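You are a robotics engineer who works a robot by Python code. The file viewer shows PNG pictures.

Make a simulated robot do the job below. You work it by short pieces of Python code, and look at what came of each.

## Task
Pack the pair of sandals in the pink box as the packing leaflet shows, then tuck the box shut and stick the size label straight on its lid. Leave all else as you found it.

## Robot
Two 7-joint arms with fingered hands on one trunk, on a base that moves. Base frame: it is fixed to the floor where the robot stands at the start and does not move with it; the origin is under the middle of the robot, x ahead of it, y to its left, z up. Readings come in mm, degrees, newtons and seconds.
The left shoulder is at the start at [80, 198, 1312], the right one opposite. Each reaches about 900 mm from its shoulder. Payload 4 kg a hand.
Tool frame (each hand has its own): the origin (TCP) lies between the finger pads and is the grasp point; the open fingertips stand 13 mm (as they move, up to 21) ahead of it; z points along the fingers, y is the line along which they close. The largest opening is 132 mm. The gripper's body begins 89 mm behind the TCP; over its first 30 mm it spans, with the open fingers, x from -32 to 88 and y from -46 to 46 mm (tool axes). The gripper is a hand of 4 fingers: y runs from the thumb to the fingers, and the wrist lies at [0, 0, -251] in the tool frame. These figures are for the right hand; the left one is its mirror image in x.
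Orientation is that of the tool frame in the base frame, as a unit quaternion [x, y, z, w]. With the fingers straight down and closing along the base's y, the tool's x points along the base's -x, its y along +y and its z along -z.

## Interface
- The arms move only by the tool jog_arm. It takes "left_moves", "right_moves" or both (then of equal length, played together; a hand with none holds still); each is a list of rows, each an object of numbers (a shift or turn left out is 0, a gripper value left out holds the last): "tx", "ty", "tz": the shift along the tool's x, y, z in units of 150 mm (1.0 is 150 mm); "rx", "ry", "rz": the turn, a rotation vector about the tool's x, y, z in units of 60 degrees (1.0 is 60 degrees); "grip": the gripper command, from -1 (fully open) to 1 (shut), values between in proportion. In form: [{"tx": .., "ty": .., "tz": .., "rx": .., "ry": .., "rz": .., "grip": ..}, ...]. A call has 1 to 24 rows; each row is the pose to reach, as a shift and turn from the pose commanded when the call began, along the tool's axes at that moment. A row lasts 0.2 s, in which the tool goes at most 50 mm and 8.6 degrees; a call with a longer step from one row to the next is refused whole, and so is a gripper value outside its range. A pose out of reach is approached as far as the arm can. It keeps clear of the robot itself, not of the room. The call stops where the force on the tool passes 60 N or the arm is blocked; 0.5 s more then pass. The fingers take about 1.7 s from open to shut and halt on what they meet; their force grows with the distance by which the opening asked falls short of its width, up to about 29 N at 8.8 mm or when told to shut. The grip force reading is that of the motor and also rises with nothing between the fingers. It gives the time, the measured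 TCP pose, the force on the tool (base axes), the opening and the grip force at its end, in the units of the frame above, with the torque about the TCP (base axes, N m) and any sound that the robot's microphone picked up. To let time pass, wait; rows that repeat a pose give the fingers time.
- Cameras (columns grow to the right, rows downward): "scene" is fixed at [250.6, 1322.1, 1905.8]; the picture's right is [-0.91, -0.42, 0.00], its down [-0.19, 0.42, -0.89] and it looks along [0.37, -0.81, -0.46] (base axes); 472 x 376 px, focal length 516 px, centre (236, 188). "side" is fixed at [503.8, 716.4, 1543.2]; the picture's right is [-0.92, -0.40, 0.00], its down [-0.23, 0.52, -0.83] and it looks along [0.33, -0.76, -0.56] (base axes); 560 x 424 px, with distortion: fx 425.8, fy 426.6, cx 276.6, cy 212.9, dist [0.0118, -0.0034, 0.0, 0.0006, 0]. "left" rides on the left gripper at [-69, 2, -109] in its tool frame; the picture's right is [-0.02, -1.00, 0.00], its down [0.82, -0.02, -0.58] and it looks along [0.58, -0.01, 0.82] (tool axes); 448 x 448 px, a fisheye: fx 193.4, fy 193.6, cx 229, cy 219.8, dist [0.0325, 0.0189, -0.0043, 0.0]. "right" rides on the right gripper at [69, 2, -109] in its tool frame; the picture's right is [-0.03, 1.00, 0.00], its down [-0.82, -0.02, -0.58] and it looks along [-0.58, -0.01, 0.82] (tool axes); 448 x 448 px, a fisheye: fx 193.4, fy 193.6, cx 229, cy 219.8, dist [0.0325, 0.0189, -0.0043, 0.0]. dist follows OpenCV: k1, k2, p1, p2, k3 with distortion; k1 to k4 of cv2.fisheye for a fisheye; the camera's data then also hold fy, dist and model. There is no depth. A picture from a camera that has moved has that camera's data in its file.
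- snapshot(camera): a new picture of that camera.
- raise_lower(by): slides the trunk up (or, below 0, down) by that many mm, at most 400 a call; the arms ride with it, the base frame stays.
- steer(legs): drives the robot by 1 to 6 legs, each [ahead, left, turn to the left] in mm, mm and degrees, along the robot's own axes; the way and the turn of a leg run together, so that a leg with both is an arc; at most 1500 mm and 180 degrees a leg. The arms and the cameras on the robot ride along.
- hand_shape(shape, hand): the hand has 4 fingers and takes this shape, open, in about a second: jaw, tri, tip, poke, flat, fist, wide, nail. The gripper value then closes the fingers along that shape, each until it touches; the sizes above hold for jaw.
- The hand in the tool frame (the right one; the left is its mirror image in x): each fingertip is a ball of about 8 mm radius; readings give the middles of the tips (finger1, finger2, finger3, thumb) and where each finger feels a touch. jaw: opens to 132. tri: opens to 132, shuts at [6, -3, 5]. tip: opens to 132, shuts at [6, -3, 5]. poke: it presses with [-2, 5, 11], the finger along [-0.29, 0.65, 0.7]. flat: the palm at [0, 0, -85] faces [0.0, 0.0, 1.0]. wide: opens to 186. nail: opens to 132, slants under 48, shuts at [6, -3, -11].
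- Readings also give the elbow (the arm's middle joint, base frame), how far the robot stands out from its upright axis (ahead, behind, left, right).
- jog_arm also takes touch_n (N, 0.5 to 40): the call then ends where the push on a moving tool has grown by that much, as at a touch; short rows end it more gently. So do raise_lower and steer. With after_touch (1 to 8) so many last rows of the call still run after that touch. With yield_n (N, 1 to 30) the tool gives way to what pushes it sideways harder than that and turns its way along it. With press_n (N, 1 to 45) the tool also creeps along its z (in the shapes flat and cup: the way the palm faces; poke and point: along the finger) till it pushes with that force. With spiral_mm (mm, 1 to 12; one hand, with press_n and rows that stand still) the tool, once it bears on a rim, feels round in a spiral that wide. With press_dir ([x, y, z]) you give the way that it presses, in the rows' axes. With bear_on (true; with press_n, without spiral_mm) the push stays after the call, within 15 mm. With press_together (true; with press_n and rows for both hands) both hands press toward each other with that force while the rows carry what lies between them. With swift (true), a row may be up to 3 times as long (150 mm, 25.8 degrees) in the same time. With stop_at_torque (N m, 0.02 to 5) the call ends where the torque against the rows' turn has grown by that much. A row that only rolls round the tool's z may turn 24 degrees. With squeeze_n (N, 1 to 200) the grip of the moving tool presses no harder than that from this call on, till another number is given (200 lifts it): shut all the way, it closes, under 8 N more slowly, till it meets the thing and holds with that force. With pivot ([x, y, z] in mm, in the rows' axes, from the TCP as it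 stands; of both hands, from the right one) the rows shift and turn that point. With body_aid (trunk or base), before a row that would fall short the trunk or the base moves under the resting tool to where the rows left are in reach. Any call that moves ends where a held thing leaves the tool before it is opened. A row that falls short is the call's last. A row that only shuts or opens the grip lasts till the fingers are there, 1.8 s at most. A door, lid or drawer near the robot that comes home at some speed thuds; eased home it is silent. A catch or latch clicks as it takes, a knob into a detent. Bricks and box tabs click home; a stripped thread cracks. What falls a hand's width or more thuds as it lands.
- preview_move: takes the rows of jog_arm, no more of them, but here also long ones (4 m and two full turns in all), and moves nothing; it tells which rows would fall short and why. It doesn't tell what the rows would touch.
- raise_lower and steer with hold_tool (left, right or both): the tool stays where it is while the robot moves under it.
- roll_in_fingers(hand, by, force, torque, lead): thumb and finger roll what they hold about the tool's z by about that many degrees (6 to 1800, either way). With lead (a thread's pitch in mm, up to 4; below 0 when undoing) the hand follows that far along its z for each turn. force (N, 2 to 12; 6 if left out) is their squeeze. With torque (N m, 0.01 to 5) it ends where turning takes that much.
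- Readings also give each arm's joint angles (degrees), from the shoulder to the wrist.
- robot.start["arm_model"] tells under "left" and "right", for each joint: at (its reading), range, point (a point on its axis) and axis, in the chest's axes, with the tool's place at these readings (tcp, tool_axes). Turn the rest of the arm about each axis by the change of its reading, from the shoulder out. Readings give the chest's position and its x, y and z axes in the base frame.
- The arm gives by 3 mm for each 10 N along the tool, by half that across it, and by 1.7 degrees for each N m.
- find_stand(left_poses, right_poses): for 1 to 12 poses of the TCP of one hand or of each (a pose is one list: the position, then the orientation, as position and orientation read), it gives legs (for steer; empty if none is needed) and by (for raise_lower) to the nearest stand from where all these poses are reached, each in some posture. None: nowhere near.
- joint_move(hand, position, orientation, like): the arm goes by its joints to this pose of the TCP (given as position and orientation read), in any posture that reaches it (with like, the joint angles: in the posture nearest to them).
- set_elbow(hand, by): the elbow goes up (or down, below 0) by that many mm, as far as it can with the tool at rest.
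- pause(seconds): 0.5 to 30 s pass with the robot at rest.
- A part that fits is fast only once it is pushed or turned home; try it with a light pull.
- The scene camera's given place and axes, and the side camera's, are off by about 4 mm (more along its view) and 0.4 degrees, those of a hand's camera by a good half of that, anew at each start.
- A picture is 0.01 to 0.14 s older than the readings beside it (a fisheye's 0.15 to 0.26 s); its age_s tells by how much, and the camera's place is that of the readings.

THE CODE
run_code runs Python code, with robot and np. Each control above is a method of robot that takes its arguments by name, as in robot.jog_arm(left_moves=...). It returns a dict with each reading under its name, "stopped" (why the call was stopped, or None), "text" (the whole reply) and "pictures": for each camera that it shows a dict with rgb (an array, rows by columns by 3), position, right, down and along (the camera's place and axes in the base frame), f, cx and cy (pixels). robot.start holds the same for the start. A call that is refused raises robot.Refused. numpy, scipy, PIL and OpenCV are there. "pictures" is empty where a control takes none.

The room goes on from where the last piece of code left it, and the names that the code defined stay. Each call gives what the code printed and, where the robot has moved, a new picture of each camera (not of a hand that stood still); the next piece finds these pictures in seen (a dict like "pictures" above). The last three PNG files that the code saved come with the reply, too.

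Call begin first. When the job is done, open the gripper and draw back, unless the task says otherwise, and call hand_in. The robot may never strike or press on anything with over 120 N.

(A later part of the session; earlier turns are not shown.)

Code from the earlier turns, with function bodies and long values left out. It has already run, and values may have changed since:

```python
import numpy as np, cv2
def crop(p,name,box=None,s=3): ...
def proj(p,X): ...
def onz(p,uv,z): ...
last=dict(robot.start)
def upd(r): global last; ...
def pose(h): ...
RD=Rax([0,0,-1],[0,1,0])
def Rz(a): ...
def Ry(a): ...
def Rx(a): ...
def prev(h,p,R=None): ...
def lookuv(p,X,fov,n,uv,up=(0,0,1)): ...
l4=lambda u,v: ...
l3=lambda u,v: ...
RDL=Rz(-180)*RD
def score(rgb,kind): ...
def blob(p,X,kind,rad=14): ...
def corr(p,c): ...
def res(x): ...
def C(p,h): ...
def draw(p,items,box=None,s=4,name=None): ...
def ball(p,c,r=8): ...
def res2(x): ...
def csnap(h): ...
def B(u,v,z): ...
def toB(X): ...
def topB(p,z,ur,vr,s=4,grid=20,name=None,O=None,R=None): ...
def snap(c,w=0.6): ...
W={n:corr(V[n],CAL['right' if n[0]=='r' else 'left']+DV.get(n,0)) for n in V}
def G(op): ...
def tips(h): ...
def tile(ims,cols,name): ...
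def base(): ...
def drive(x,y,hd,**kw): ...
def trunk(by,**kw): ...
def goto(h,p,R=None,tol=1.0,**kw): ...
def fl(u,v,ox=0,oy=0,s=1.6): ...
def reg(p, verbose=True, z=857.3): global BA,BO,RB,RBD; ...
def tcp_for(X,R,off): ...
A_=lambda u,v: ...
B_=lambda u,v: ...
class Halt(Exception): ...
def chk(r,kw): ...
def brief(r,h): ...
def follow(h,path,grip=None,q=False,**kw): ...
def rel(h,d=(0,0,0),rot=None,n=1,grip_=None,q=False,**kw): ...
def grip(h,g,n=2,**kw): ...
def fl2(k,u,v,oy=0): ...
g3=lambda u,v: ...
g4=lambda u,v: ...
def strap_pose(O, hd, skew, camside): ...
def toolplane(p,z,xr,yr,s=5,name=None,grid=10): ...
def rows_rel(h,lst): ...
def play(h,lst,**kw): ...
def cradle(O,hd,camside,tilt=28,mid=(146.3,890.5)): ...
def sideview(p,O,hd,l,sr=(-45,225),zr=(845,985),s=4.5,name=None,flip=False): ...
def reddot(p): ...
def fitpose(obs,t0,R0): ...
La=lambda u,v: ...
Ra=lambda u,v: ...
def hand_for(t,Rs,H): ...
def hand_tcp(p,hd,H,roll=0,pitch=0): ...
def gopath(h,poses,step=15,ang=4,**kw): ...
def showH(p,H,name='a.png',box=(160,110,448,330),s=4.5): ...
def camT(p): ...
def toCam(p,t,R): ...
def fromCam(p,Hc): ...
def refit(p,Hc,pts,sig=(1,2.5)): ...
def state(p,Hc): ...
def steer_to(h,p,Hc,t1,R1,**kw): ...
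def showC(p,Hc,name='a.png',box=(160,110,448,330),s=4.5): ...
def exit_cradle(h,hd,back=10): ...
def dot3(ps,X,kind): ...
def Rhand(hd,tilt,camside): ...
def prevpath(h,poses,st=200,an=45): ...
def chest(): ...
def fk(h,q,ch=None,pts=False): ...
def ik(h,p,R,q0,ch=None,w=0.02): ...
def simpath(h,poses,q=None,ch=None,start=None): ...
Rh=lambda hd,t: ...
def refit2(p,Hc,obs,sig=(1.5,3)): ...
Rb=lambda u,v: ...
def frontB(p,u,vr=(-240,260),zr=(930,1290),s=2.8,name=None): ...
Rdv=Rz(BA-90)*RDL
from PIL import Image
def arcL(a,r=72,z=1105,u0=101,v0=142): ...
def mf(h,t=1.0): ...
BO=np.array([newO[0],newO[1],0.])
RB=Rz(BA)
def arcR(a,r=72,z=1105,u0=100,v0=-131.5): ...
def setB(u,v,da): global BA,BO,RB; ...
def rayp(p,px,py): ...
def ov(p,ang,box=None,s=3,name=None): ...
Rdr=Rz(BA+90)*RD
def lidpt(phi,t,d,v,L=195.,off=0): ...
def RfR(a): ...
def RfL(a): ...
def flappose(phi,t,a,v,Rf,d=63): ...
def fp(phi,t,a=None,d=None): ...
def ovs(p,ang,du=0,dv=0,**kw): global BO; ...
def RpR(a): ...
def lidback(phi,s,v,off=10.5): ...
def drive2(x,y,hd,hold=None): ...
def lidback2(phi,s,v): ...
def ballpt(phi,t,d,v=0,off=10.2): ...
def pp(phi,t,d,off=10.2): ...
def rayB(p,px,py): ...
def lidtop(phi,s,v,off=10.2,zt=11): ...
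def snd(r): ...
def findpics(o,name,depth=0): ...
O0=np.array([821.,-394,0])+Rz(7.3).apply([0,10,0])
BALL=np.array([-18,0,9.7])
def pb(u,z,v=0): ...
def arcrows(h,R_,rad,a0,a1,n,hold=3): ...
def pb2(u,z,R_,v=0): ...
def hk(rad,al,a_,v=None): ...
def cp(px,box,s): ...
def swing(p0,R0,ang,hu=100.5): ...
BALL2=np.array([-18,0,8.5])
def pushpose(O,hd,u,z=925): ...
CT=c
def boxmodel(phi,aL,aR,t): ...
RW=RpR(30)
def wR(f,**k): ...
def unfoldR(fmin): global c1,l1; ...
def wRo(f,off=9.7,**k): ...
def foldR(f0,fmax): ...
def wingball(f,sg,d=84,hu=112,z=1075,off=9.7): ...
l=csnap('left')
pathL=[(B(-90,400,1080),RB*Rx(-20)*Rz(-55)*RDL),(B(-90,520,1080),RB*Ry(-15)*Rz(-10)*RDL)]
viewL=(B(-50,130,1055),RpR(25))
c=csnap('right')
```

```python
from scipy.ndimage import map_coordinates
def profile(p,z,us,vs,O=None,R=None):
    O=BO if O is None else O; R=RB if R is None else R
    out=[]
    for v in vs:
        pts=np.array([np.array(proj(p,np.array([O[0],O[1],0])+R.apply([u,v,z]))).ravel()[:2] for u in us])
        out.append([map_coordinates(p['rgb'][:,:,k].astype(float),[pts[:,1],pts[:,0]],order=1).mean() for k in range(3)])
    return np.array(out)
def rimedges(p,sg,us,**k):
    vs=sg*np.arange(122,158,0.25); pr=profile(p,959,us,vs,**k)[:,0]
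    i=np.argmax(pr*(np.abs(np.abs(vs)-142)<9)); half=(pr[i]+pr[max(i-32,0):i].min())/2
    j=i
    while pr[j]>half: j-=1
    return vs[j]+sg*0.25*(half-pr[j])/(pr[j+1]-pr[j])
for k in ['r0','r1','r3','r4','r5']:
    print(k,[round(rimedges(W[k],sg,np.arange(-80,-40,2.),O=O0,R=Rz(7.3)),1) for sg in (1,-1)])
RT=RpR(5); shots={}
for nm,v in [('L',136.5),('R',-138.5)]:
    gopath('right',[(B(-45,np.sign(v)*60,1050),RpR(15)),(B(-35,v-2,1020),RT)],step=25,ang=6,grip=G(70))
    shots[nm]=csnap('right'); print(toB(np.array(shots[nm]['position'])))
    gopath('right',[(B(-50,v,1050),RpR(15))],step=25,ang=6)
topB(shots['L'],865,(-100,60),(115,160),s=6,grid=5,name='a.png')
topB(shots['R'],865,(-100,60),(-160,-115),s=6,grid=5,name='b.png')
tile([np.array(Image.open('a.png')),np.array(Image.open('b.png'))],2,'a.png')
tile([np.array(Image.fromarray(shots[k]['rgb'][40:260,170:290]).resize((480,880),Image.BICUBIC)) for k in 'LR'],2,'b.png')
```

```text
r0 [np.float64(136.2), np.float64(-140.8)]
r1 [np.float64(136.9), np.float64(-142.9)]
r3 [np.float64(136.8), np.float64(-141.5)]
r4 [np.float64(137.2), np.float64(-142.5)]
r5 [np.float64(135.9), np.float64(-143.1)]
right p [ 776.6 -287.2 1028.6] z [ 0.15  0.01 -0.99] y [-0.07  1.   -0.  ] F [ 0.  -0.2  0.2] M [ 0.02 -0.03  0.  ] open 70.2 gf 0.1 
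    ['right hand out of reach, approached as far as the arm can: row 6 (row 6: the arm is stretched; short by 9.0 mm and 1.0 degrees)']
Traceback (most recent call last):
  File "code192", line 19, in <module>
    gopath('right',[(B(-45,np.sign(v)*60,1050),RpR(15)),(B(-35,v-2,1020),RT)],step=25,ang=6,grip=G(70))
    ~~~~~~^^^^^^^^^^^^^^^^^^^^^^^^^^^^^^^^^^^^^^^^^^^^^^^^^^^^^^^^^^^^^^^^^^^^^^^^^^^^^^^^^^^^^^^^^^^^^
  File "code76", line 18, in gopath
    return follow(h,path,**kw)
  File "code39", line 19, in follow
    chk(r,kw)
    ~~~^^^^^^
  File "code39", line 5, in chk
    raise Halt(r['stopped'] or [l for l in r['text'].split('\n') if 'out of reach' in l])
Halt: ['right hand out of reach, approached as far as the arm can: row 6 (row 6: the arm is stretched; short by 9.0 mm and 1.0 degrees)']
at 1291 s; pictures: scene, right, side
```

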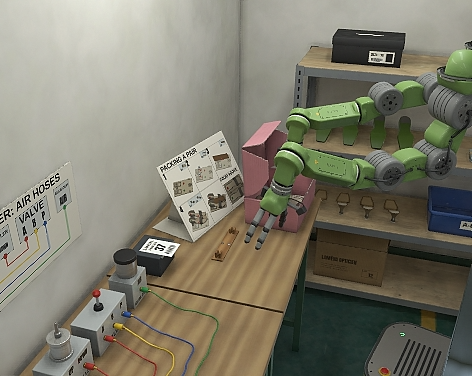

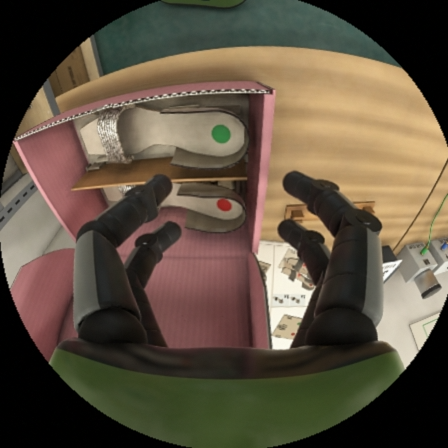

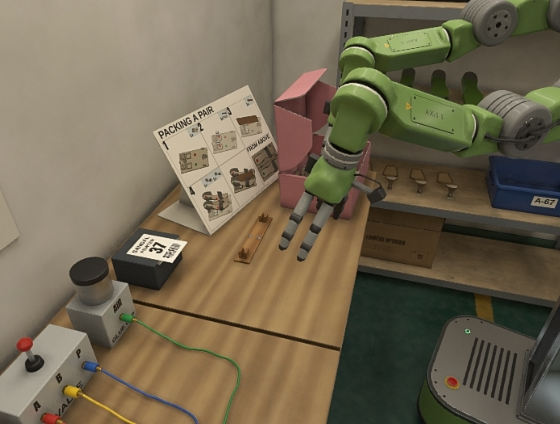

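```python
r=drive2(240,-410,-6,'both')
for nm,v in [('L',136.5),('R',-138.5)]:
    gopath('right',[(B(-45,np.sign(v)*100,1045),RpR(12)),(B(-35,v-3.5,1020),RT)],step=25,ang=6,grip=G(70))
    shots[nm]=csnap('right'); print(toB(np.array(shots[nm]['position'])))
    gopath('right',[(B(-45,v,1045),RpR(12))],step=25,ang=6)
topB(shots['L'],865,(-100,60),(115,160),s=6,grid=5,name='a.png')
topB(shots['R'],865,(-100,60),(-160,-115),s=6,grid=5,name='b.png')
tile([np.array(Image.open('a.png')),np.array(Image.open('b.png'))],2,'a.png')
tile([np.array(Image.fromarray(shots[k]['rgb'][40:260,170:290]).resize((480,880),Image.BICUBIC)) for k in 'LR'],2,'b.png')
```

```text
drive None [ 168.2 -422.1   -7.7] [ 170.8 -416.6 1418.9]
right p [ 774.2 -288.1 1029.6] z [ 0.15  0.01 -0.99] y [-0.08  1.   -0.  ] F [0.2 1.  0.6] M [ 0.   -0.01 -0.02] open 70.2 gf 0.0 
    ['right hand out of reach, approached as far as the arm can: row 1 (row 1: joint 3, 4 at its end (1 is at the shoulder); short by 18.0 mm and 3.0 degrees)']
Traceback (most recent call last):
  File "code193", line 3, in <module>
    gopath('right',[(B(-45,np.sign(v)*100,1045),RpR(12)),(B(-35,v-3.5,1020),RT)],step=25,ang=6,grip=G(70))
    ~~~~~~^^^^^^^^^^^^^^^^^^^^^^^^^^^^^^^^^^^^^^^^^^^^^^^^^^^^^^^^^^^^^^^^^^^^^^^^^^^^^^^^^^^^^^^^^^^^^^^^
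  File "code76", line 18, in gopath
    return follow(h,path,**kw)
  File "code39", line 19, in follow
    chk(r,kw)
    ~~~^^^^^^
  File "code39", line 5, in chk
    raise Halt(r['stopped'] or [l for l in r['text'].split('\n') if 'out of reach' in l])
Halt: ['right hand out of reach, approached as far as the arm can: row 1 (row 1: joint 3, 4 at its end (1 is at the shoulder); short by 18.0 mm and 3.0 degrees)']
at 1293 s; pictures: scene, side
```

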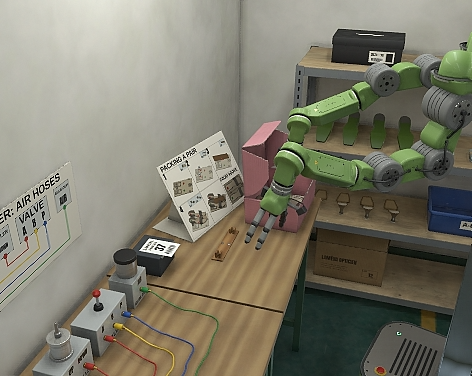

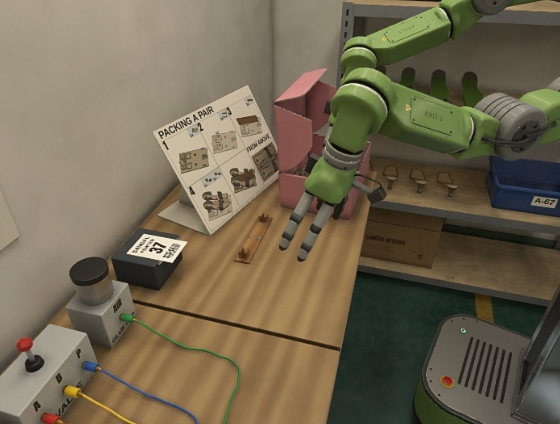

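```python
r=robot.pause(seconds=.5); print(r['right_joint angles'],r['right_elbow'],chest()[0]); print(robot.start['arm_model']['right']['range'])
pR,RR=pose('right'); print(toB(pR))
for path in [[(B(-45,100,1040),RpR(20))],[(B(-60,80,1040),RpR(25))],[(B(-39,108,1040),RpR(25))],[(B(-70,60,1030),RR)],[(B(-39,108,1060),RR)]]: prevpath('right',path)
```

```text
[-40.7, 96.0, -25.6, 0.1, 154.6, 74.1, 99.9] [502.6, -441.0, 1415.3] [ 170.3 -416.7 1418.9]
[[-107.0, 107.0], [-66.0, 124.0], [-26.0, 95.0], [2.0, 147.0], [-164.0, 164.0], [-164.0, 164.0], [-172.0, 172.0]]
[ -38.99  108.08 1029.6 ]
[1] right hand would fall short: row 1 (row 1: joint 3, 4 at its end (1 is at the shoulder); short by 15.0 mm and 11.0 degrees; another posture of the arm reaches the last pose; with body_aid the robot looks for a place from which the rows are in reach)
[1] right hand would fall short: row 1 (row 1: joint 3, 4 at its end (1 is at the shoulder); short by 37.0 mm and 16.0 degrees; another posture of the arm reaches the last pose; with body_aid the robot looks for a place from which the rows are in reach)
[1] right hand would fall short: row 1 (row 1: joint 3, 4 at its end (1 is at the shoulder); short by 10.0 mm and 16.0 degrees; another posture of the arm reaches the last pose; with body_aid the robot looks for a place from which the rows are in reach)
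[1] right hand would fall short: row 1 (row 1: joint 3, 4 at its end (1 is at the shoulder); short by 56.0 mm and 0.0 degrees; another posture of the arm reaches the last pose; with body_aid the robot looks for a place from which the rows are in reach)
[1] right hand would fall short: row 1 (row 1: joint 3, 4 at its end (1 is at the shoulder); short by 21.0 mm and 0.0 degrees; another posture of the arm reaches the last pose; with body_aid the robot looks for a place from which the rows are in reach)
at 1294 s; pictures: scene, side
```

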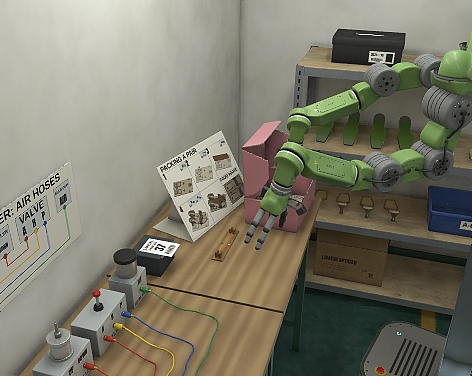

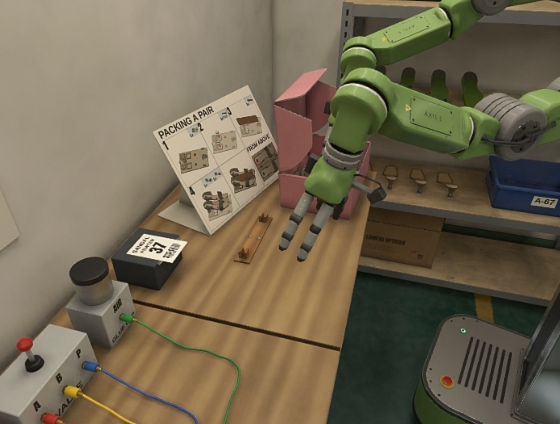

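```python
r=robot.steer(legs=[[-260,0,0]]); upd(r); print(r['stopped'],base(),pose('right')[0],pose('left')[0])
pT=np.array([430.,-470,1090]); RTq=Rz(-5)*Ry(-25)*RD
r=robot.joint_move(hand='right',position=[float(x) for x in pT],orientation=[float(x) for x in RTq.as_quat()],like=[14,-4,60,50,130,120,0]); upd(r)
print(r['stopped'],r['right_joint angles'],r['right_elbow'],r['right_position'])
```

```text
None [ -90.5 -384.5   -7.5] [ 514.  -253.6 1030.3] [ 434.7  155.  1082.3]
None [-27.4, 14.5, 8.6, 111.5, 111.4, 144.8, 50.8] [91.8, -543.3, 1131.6] [431.4, -470.2, 1090.0]
at 1300 s; pictures: scene, right, left, side
```

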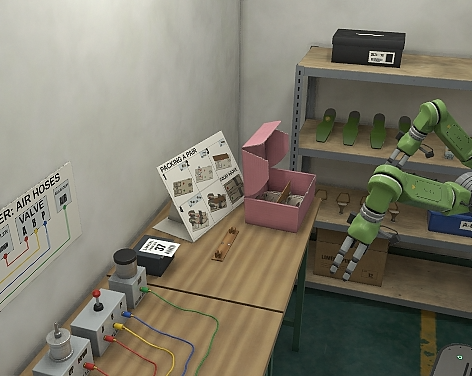

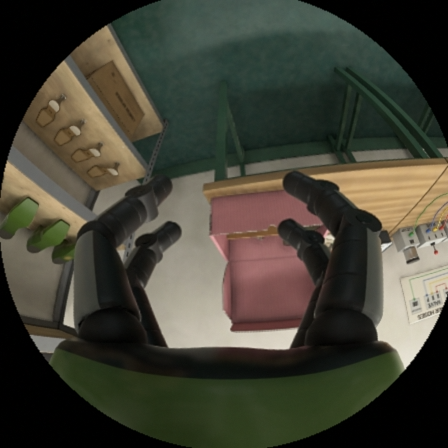

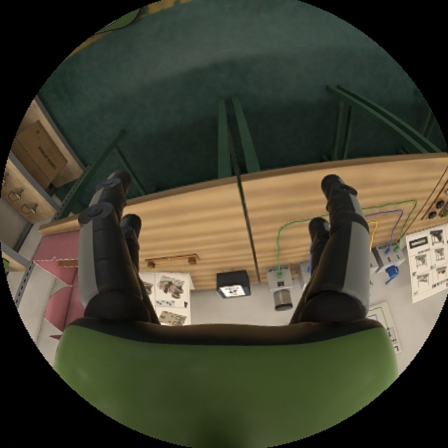

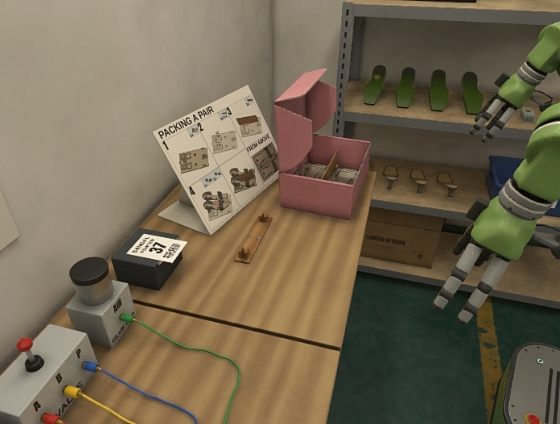

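```python
r=drive2(235,-410,-7.5)
print(toB(pose('right')[0]),toB(pose('left')[0]))
prevpath('right',[(B(-50,0,1050),RpR(15)),(B(-45,100,1045),RpR(12)),(B(-35,133,1020),RpR(8))])
RT=RpR(8)
for nm,v in [('L',136.5),('R',-138.5)]:
    gopath('right',[(B(-45,np.sign(v)*100,1045),RpR(12)),(B(-35,v-3.5,1020),RT)],step=25,ang=6,grip=G(70))
    shots[nm]=csnap('right'); print(toB(np.array(shots[nm]['position'])))
    gopath('right',[(B(-45,v,1045),RpR(12))],step=25,ang=6)
topB(shots['L'],865,(-100,60),(115,160),s=6,grid=5,name='a.png')
topB(shots['R'],865,(-100,60),(-160,-115),s=6,grid=5,name='b.png')
tile([np.array(Image.open('a.png')),np.array(Image.open('b.png'))],2,'a.png')
tile([np.array(Image.fromarray(shots[k]['rgb'][40:260,170:290]).resize((480,880),Image.BICUBIC)) for k in 'LR'],2,'b.png')
```

```text
drive None [ 236.7 -410.    -7.8] [ 234.  -408.8 1433.2]
[ -76.9   -98.68 1094.  ] [ -26.12  522.89 1085.4 ]
[1, 2, 3] every row is in reach
right p [ 779.3 -262.7 1019.2] z [ 0.13  0.01 -0.99] y [-0.07  1.    0.  ] F [-0.5 -0.1 -0.8] M [ 0.02 -0.01 -0.02] open 70.2 gf 0.1 
[-112.55  136.2  1113.65]
right p [ 767.2 -260.  1044.6] z [ 0.21  0.01 -0.98] y [-0.07  1.   -0.  ] F [0.1 0.7 0. ] M [0.   0.01 0.01] open 70.2 gf 0.0 
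right p [ 795.6 -537.4 1019.5] z [ 0.14  0.01 -0.99] y [-0.07  1.    0.  ] F [-0.4 -0.4  0.2] M [-0.02 -0.01  0.01] open 70.2 gf 0.0 
[-116.1  -138.62 1112.17]
right p [ 785.2 -533.7 1045.4] z [ 0.2   0.02 -0.98] y [-0.06  1.    0.  ] F [ 0.7 -0.5  0. ] M [-0.01  0.01  0.03] open 70.2 gf 0.1
at 1312 s; pictures: scene, right, left, side, a.png, b.png
```

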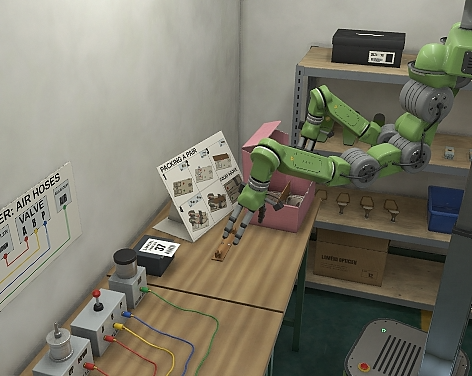

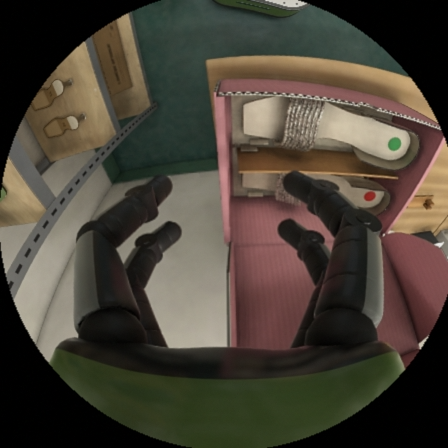

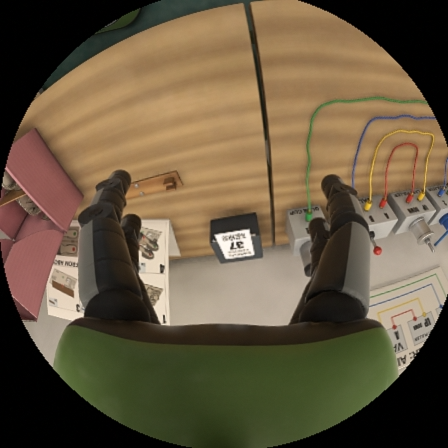

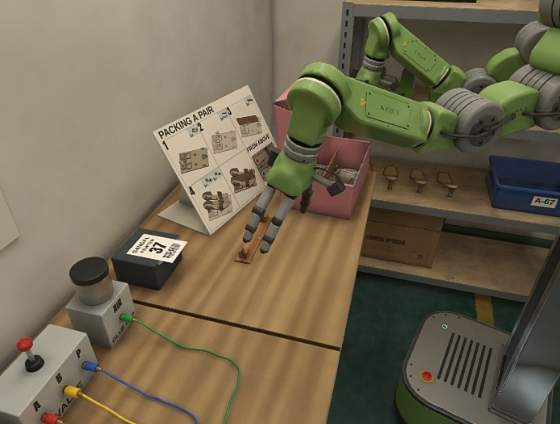

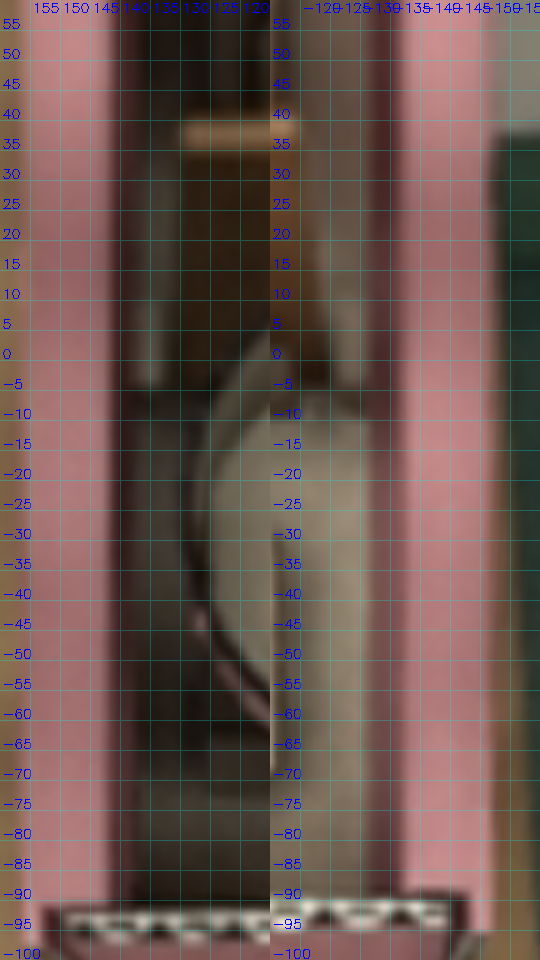

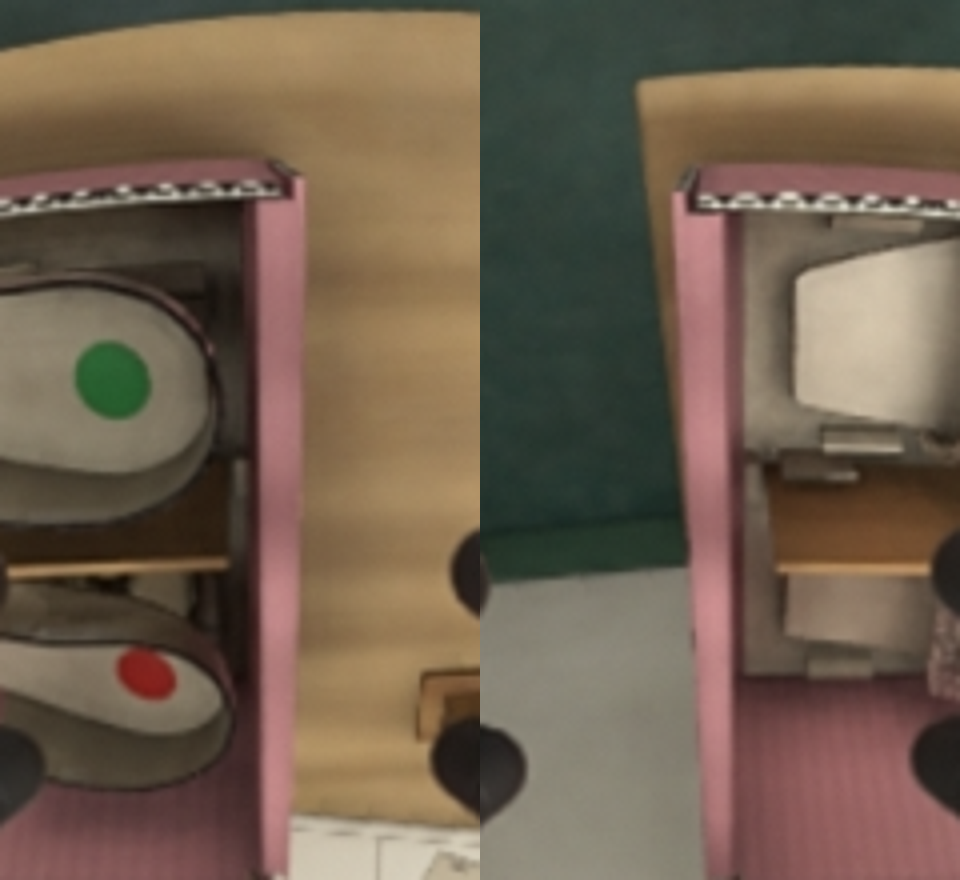

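```python
for k,bot,top_ in [('L',(279,160),(305.5,178)),('R',(214,166),(192,195))]:
    p=shots[k]
    print(k,toB(onz(p,cp(bot,(170,40),4),851)).round(1),toB(onz(p,cp(top_,(170,40),4),958)).round(1))
ims=[np.array(Image.fromarray(shots['L']['rgb'][70:105,222:257]).resize((700,700),Image.BICUBIC)),np.array(Image.fromarray(shots['R']['rgb'][70:105,208:243]).resize((700,700),Image.BICUBIC))]
tile(ims,2,'a.png')
topB(CT,872,(-60,100),(-150,150),s=3.6,grid=10,name='b.png') if False else None
for k in 'LR':
    p=shots[k]; sg=1 if k=='L' else -1
    print(k,'rim',[round(rimedges(p,sg,np.arange(u0,u0+30,2.)),1) for u0 in (-90,-30,30)])
    for z,us in [(872,np.arange(-3,6,1.)),(857,np.arange(-85,-70,2.))]:
        vs=sg*np.arange(124,142,1.); pr=profile(p,z,us,vs)
        print('  ',z,[(int(v),int(q[1]),int(q[0]-q[1])) for v,q in zip(vs,pr)])
```

```text
L [-102.5  149.5  851. ] [-103.2  148.9  958. ]
R [-102.3 -145.7  851. ] [-102.6 -147.   958. ]
L rim [np.float64(139.7), np.float64(139.4), np.float64(139.5)]
   872 [(124, 29, 12), (125, 28, 13), (126, 28, 13), (127, 27, 13), (128, 27, 12), (129, 26, 11), (130, 27, 10), (131, 32, 8), (132, 41, 7), (133, 53, 6), (134, 67, 7), (135, 70, 8), (136, 64, 10), (137, 53, 13), (138, 41, 17), (139, 34, 21), (140, 36, 26), (141, 51, 32)]
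   857 [(124, 47, 6), (125, 47, 7), (126, 47, 7), (127, 48, 7), (128, 48, 7), (129, 48, 7), (130, 48, 7), (131, 47, 7), (132, 47, 7), (133, 46, 7), (134, 45, 7), (135, 45, 7), (136, 43, 10), (137, 39, 14), (138, 41, 20), (139, 46, 25), (140, 47, 29), (141, 52, 34)]
R rim [np.float64(-137.9), np.float64(-137.6), np.float64(-138.0)]
   872 [(-124, 48, 15), (-125, 59, 13), (-126, 72, 12), (-127, 85, 11), (-128, 93, 12), (-129, 96, 14), (-130, 93, 16), (-131, 80, 19), (-132, 64, 23), (-133, 52, 27), (-134, 47, 30), (-135, 51, 34), (-136, 62, 38), (-137, 79, 42), (-138, 97, 47), (-139, 109, 50), (-140, 113, 52), (-141, 114, 53)]
   857 [(-124, 103, 15), (-125, 102, 15), (-126, 101, 14), (-127, 101, 15), (-128, 102, 15), (-129, 102, 16), (-130, 94, 18), (-131, 81, 21), (-132, 68, 25), (-133, 60, 28), (-134, 58, 31), (-135, 59, 35), (-136, 70, 39), (-137, 90, 44), (-138, 116, 49), (-139, 132, 53), (-140, 134, 55), (-141, 135, 56)]
at 1312 s; pictures: a.png
```

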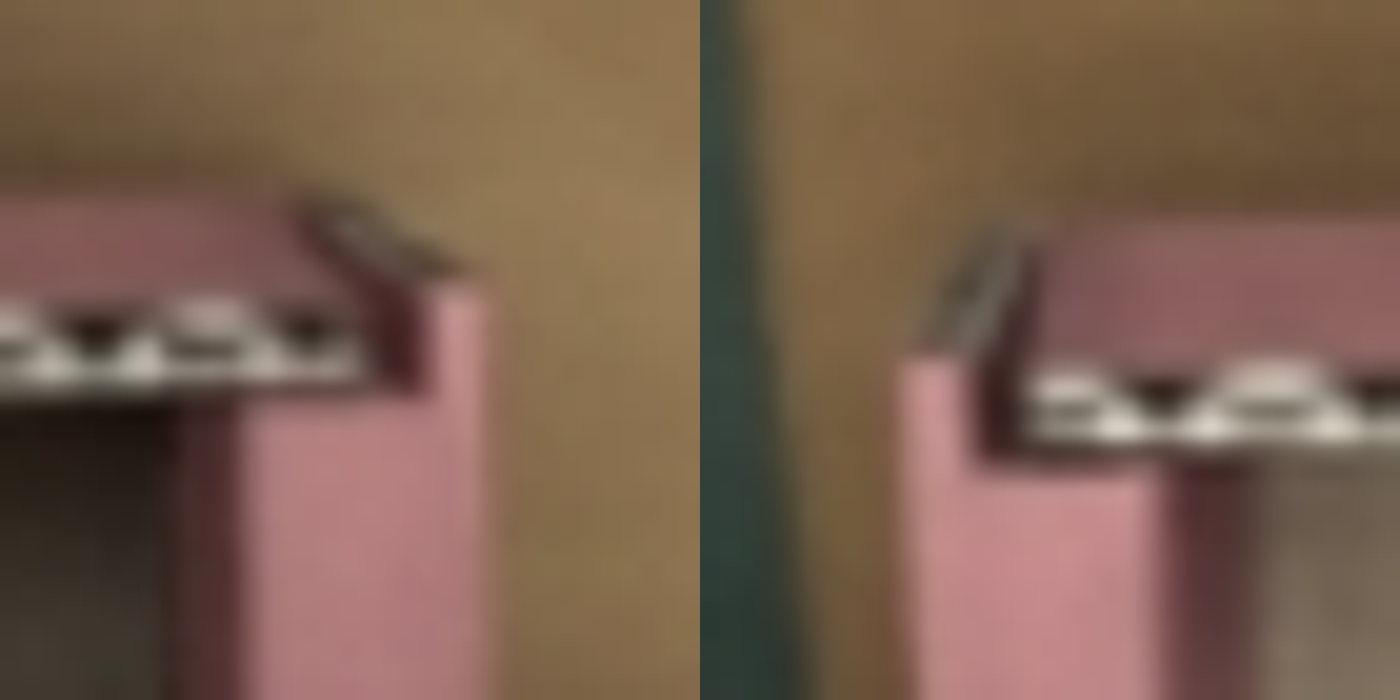

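```python
O0c=O0+Rz(7.3).apply([-2,-2.8,0])
camrel=Rz(-7.3).apply(np.array(W['r4']['position'])-O0c); print(camrel, Rz(-7.3).apply(W['r4']['along']),Rz(-7.3).apply(W['r4']['right']))
pR,RR=pose('right'); cc=csnap('right'); camtool=RR.inv().apply(np.array(cc['position'])-pR); print(camtool)
Rq=RB*Rz(-1)*RD
pq=B(camrel[0],camrel[1]+0.9,camrel[2])-Rq.apply(camtool); print(toB(pq))
gopath('right',[(B(-50,-20,1045),RpR(8))],step=25,ang=6,grip=G(40))
gopath('right',[(pq,Rq)],step=10,ang=4,touch_n=3)
c=csnap('right'); print(toB(np.array(c['position'])))
topB(W['r4'],868,(-110,20),(-190,190),s=3,grid=10,name='a.png',O=O0c,R=Rz(7.3))
topB(c,868,(-110,20),(-190,190),s=3,grid=10,name='b.png',O=B(0,0.9,0),R=RB)
tile([np.array(Image.open('a.png')),np.array(Image.open('b.png'))],1,'a.png')
print('old rim',[round(rimedges(W['r4'],sg,np.arange(-85,-50,2.),O=O0c,R=Rz(7.3)),1) for sg in (1,-1)])
print('new rim',[round(rimedges(c,sg,np.arange(-85,-50,2.),O=B(0,0.9,0),R=RB),1) for sg in (1,-1)])
Image.fromarray(c['rgb']).resize((896,896)).save('b.png')
```

```text
[ -86.48   -6.67 1124.27] [ 0.58 -0.02 -0.82] [ 0.03  1.   -0.  ]
[  67.19    4.24 -102.54]
[ -19.37  -11.18 1021.73]
right p [ 771.7 -416.5 1044. ] z [ 0.15  0.01 -0.99] y [-0.07  1.   -0.  ] F [-0.4 -0.5  0.3] M [ 0.   -0.01  0.  ] open 40.2 gf 0.1 
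right p [ 801.9 -406.4 1021.3] z [-0.  0. -1.] y [-0.06  1.    0.  ] F [-0.3 -0.3 -0.8] M [-0.01 -0.02 -0.03] open 40.1 gf 0.0 
[ -86.17   -7.55 1125.25]
old rim [np.float64(140.0), np.float64(-139.7)]
new rim [np.float64(139.4), np.float64(-139.9)]
at 1317 s; pictures: scene, right, side, a.png, b.png
```

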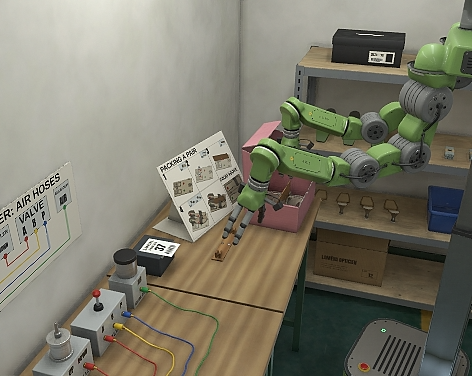

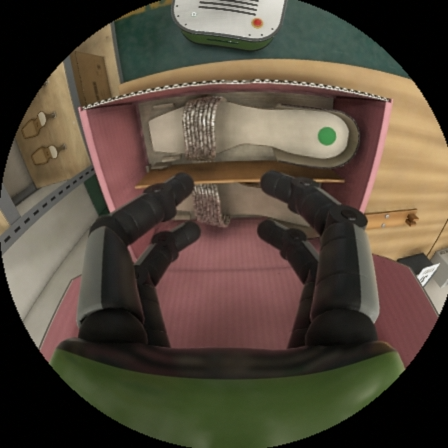

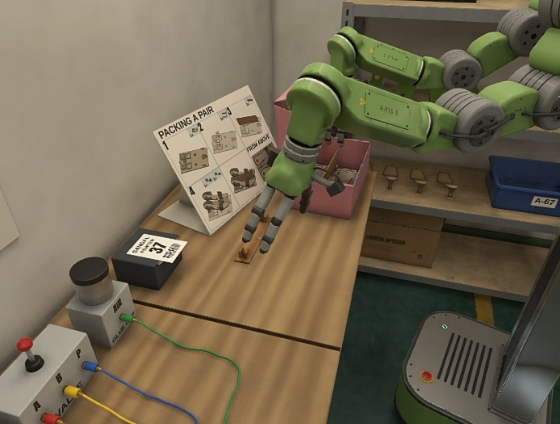

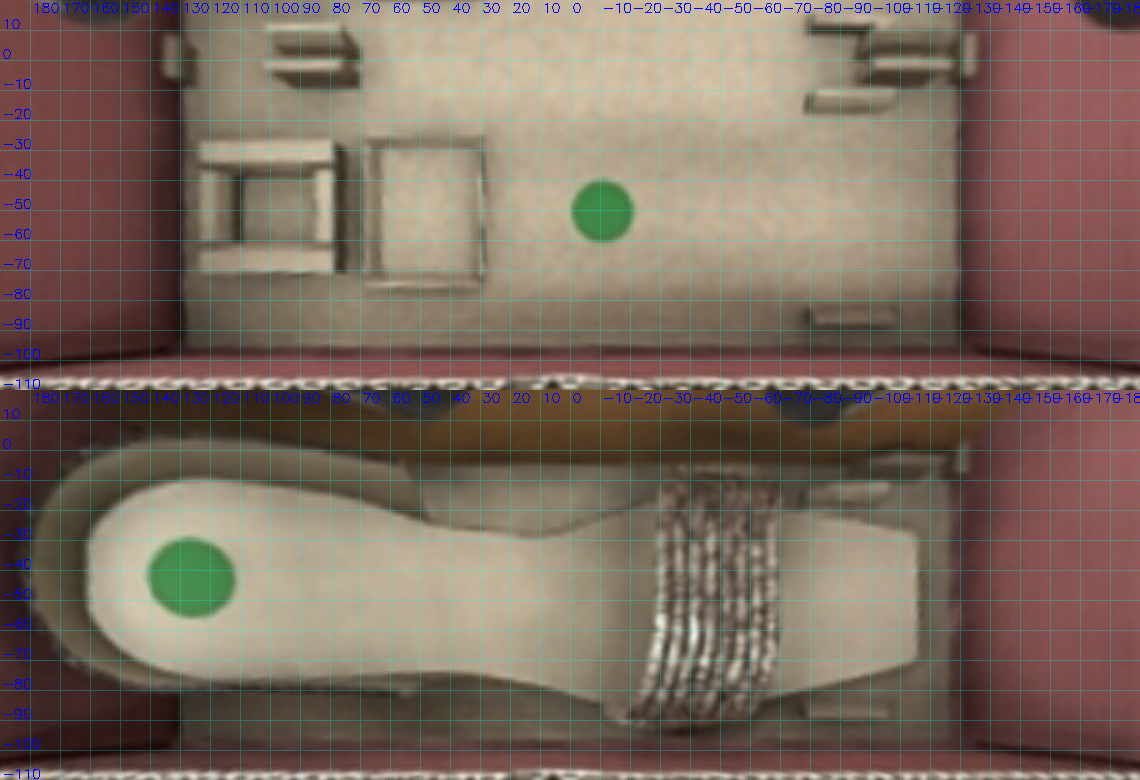

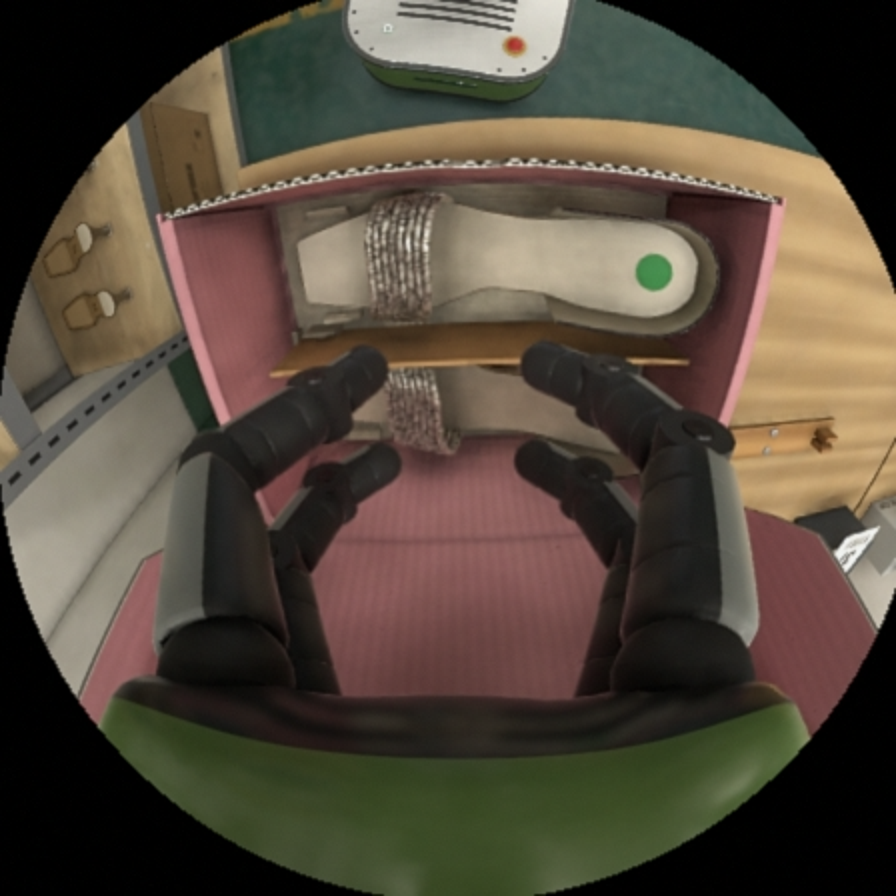

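```python
import inspect
print(pose('right'),pose('left'),base())
```

```text
(array([ 802. , -406.4, 1021.2]), Rotation.from_matrix(array([[-1.  , -0.06, -0.  ],
                            [-0.06,  1.  ,  0.  ],
                            [ 0.  ,  0.  , -1.  ]]))) (array([ 761.3,  128.8, 1083.4]), Rotation.from_matrix(array([[ 0.96, -0.1 ,  0.26],
                            [-0.11, -0.99,  0.02],
                            [ 0.25, -0.04, -0.97]]))) [ 236.8 -410.    -7.8]
at 1317 s; pictures: none, as the robot has not moved
```

```python
pr=csnap('right'); ps=snap('side',0); pl=csnap('left')
crop(pr,'a.png',None,2.4); crop(ps,'b.png',None,2); crop(pl,'c.png',None,2)
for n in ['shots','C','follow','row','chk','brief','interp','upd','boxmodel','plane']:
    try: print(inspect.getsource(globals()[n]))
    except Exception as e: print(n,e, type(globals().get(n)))
print(BALL,BALL2,RD.as_quat(),RDL.as_quat())
```

```text
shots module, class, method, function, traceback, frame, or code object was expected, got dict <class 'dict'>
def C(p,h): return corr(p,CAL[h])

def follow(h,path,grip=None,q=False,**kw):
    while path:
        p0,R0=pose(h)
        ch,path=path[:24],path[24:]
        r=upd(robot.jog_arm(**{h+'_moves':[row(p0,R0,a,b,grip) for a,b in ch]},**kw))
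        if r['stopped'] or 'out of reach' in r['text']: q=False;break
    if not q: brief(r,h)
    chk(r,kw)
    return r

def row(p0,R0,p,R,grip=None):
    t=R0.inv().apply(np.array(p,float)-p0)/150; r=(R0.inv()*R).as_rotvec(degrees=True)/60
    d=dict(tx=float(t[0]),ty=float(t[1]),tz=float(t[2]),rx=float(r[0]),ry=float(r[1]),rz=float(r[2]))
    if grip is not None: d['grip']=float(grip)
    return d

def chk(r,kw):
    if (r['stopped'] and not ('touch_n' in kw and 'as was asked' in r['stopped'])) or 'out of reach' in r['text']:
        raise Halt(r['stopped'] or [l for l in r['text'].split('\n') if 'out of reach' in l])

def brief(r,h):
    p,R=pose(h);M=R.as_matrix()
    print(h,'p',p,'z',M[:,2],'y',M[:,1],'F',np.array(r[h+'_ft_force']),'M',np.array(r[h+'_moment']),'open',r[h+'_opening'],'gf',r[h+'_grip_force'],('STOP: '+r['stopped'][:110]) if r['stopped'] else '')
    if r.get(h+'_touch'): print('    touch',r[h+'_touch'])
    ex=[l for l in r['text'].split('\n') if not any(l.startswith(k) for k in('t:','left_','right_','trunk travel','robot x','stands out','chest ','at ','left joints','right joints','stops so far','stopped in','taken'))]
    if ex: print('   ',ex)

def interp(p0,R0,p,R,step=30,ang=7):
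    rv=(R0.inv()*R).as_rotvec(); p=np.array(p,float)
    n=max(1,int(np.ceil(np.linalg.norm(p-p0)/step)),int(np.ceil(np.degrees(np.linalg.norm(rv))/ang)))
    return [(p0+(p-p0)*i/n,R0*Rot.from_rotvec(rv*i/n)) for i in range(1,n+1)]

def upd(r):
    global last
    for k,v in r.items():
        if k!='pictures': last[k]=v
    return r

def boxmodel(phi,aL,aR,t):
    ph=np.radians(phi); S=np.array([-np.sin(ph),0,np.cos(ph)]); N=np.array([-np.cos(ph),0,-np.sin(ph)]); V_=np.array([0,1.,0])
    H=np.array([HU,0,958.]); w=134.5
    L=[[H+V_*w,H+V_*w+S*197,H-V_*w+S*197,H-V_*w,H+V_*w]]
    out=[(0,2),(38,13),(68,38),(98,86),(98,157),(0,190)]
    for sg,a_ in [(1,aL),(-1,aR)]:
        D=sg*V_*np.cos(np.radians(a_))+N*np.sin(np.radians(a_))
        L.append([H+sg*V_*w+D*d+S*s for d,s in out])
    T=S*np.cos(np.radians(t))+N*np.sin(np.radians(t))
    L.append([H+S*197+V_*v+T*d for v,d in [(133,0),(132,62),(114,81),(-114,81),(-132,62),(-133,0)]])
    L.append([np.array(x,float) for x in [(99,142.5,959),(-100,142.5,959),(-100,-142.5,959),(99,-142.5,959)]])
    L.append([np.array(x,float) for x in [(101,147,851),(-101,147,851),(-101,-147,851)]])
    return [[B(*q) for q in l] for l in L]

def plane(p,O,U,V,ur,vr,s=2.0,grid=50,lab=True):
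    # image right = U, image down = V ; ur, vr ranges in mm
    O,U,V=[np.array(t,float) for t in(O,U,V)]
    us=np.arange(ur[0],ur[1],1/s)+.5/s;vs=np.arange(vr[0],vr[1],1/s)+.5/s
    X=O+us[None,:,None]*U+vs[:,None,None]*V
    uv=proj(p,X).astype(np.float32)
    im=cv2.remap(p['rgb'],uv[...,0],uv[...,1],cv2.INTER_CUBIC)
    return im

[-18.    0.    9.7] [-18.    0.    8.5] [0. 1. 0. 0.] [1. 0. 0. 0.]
at 1318 s; pictures: scene, side, a.png, b.png, c.png
```

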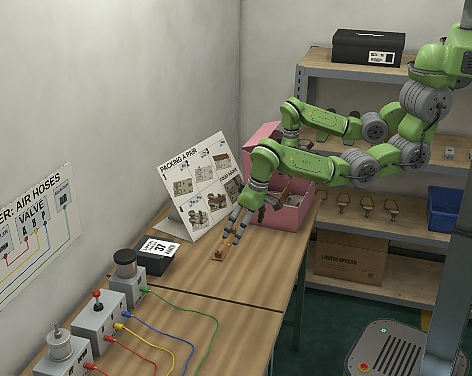

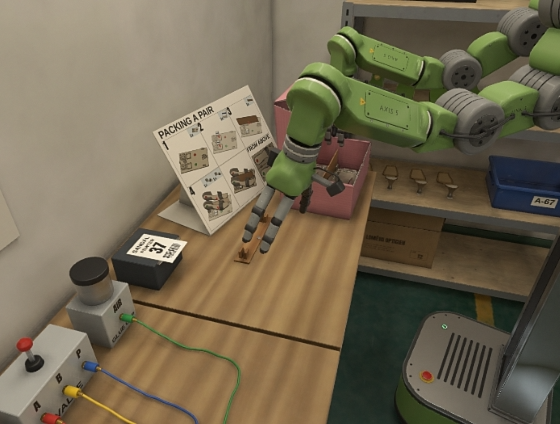

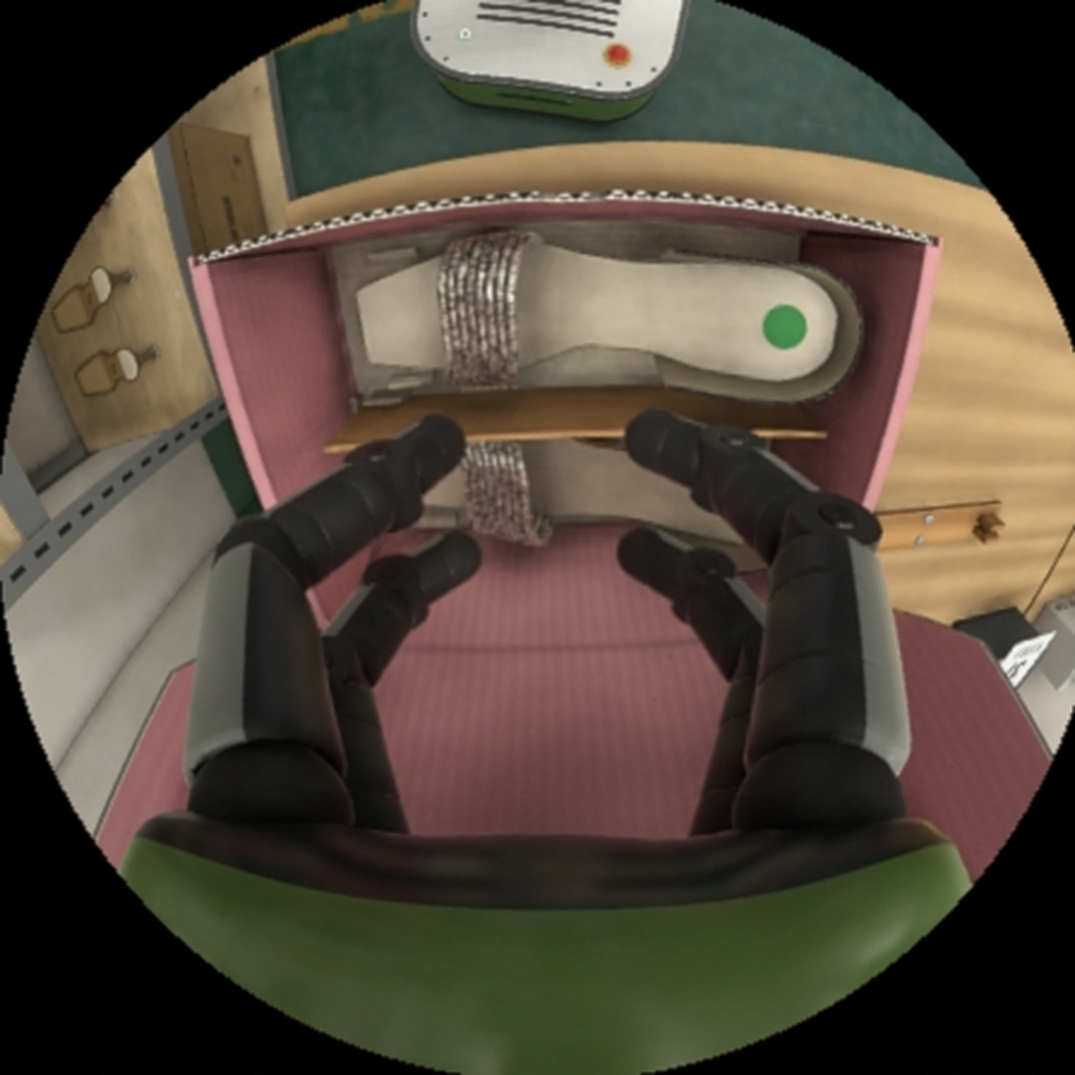

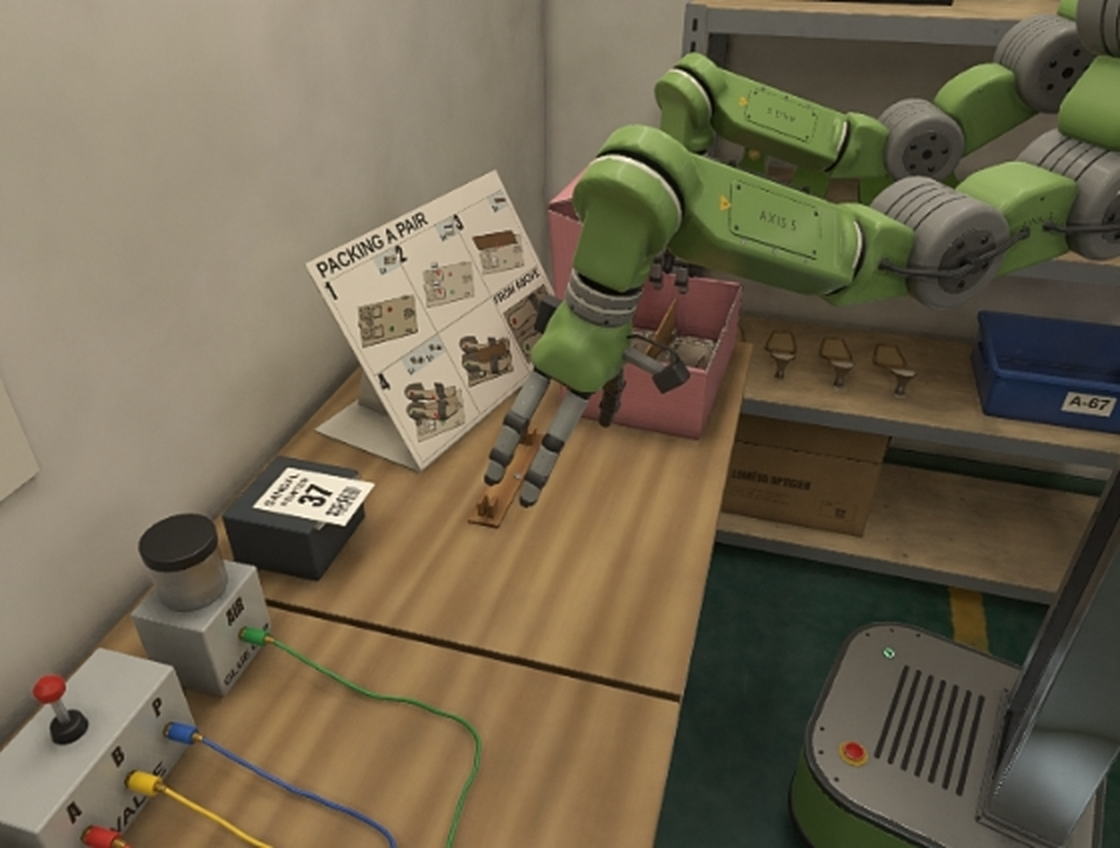

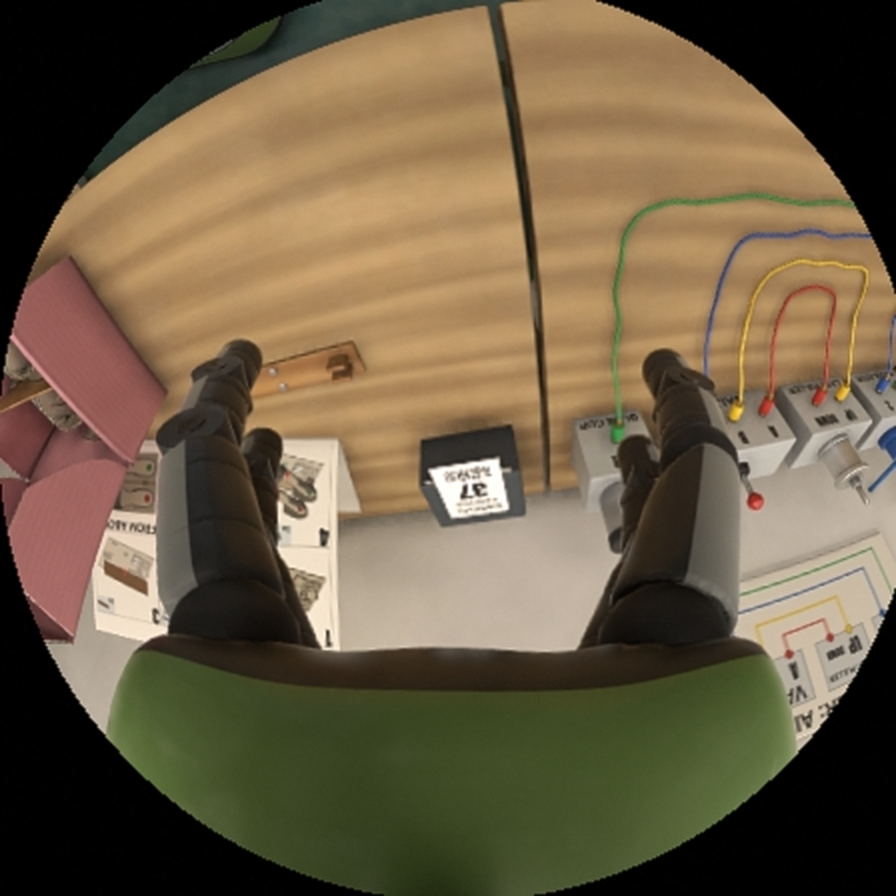

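```python
topB(pr,926.5,(-120,110),(-160,160),4,20,'a.png')
topB(pr,872,(-120,110),(-160,160),4,20,'b.png')
print(shots.keys(), Rdv.as_matrix(), Rdr.as_matrix())
print(last['right_joints'] if 'right_joints' in last else [k for k in last])
```

```text
dict_keys(['L', 'R']) [[ 0.13 -0.99  0.  ]
 [-0.99 -0.13 -0.  ]
 [ 0.    0.   -1.  ]] [[ 0.05 -1.    0.  ]
 [-1.   -0.05  0.  ]
 [-0.    0.   -1.  ]]
['stopped', 'text', 't', 'left_position', 'left_orientation', 'left_ft_force', 'left_moment', 'left_opening', 'left_grip_force', 'left_shape', 'left_fingertips', 'left_joint angles', 'left_elbow', 'right_position', 'right_orientation', 'right_ft_force', 'right_moment', 'right_opening', 'right_grip_force', 'right_shape', 'right_fingertips', 'right_joint angles', 'right_elbow', 'trunk travel left (down, up)', 'robot x, y, heading', 'stands out', 'chest position', 'chest axes', 'pictures', 'arm_model', 'left hand out of reach, approached as far as the arm can', "left joints allow a turn about the tool's z of", "right joints allow a turn about the tool's z of", 'taken', 'left_mean force', 'right_mean force', 'right_touch', 'stopped in row 9 (right hand)', 'stopped in row 5 (right hand)', 'left_touch', 'right hand out of reach, approached as far as the arm can', 'stops so far', 'stopped in row 3 (right hand)', 'stopped in row 8 (right hand)', 'stopped in row 22 (left hand)', 'stopped in row 4 (left hand)', 'stopped in row 11 (right hand)', 'stopped in row 13 (right hand)', 'stopped in row 6 (right hand)', 'stopped in row 22 (right hand)', 'stopped in row 4 (right hand)', 'stopped in row 10 (right hand)', 'cut short']
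at 1318 s; pictures: a.png, b.png
```

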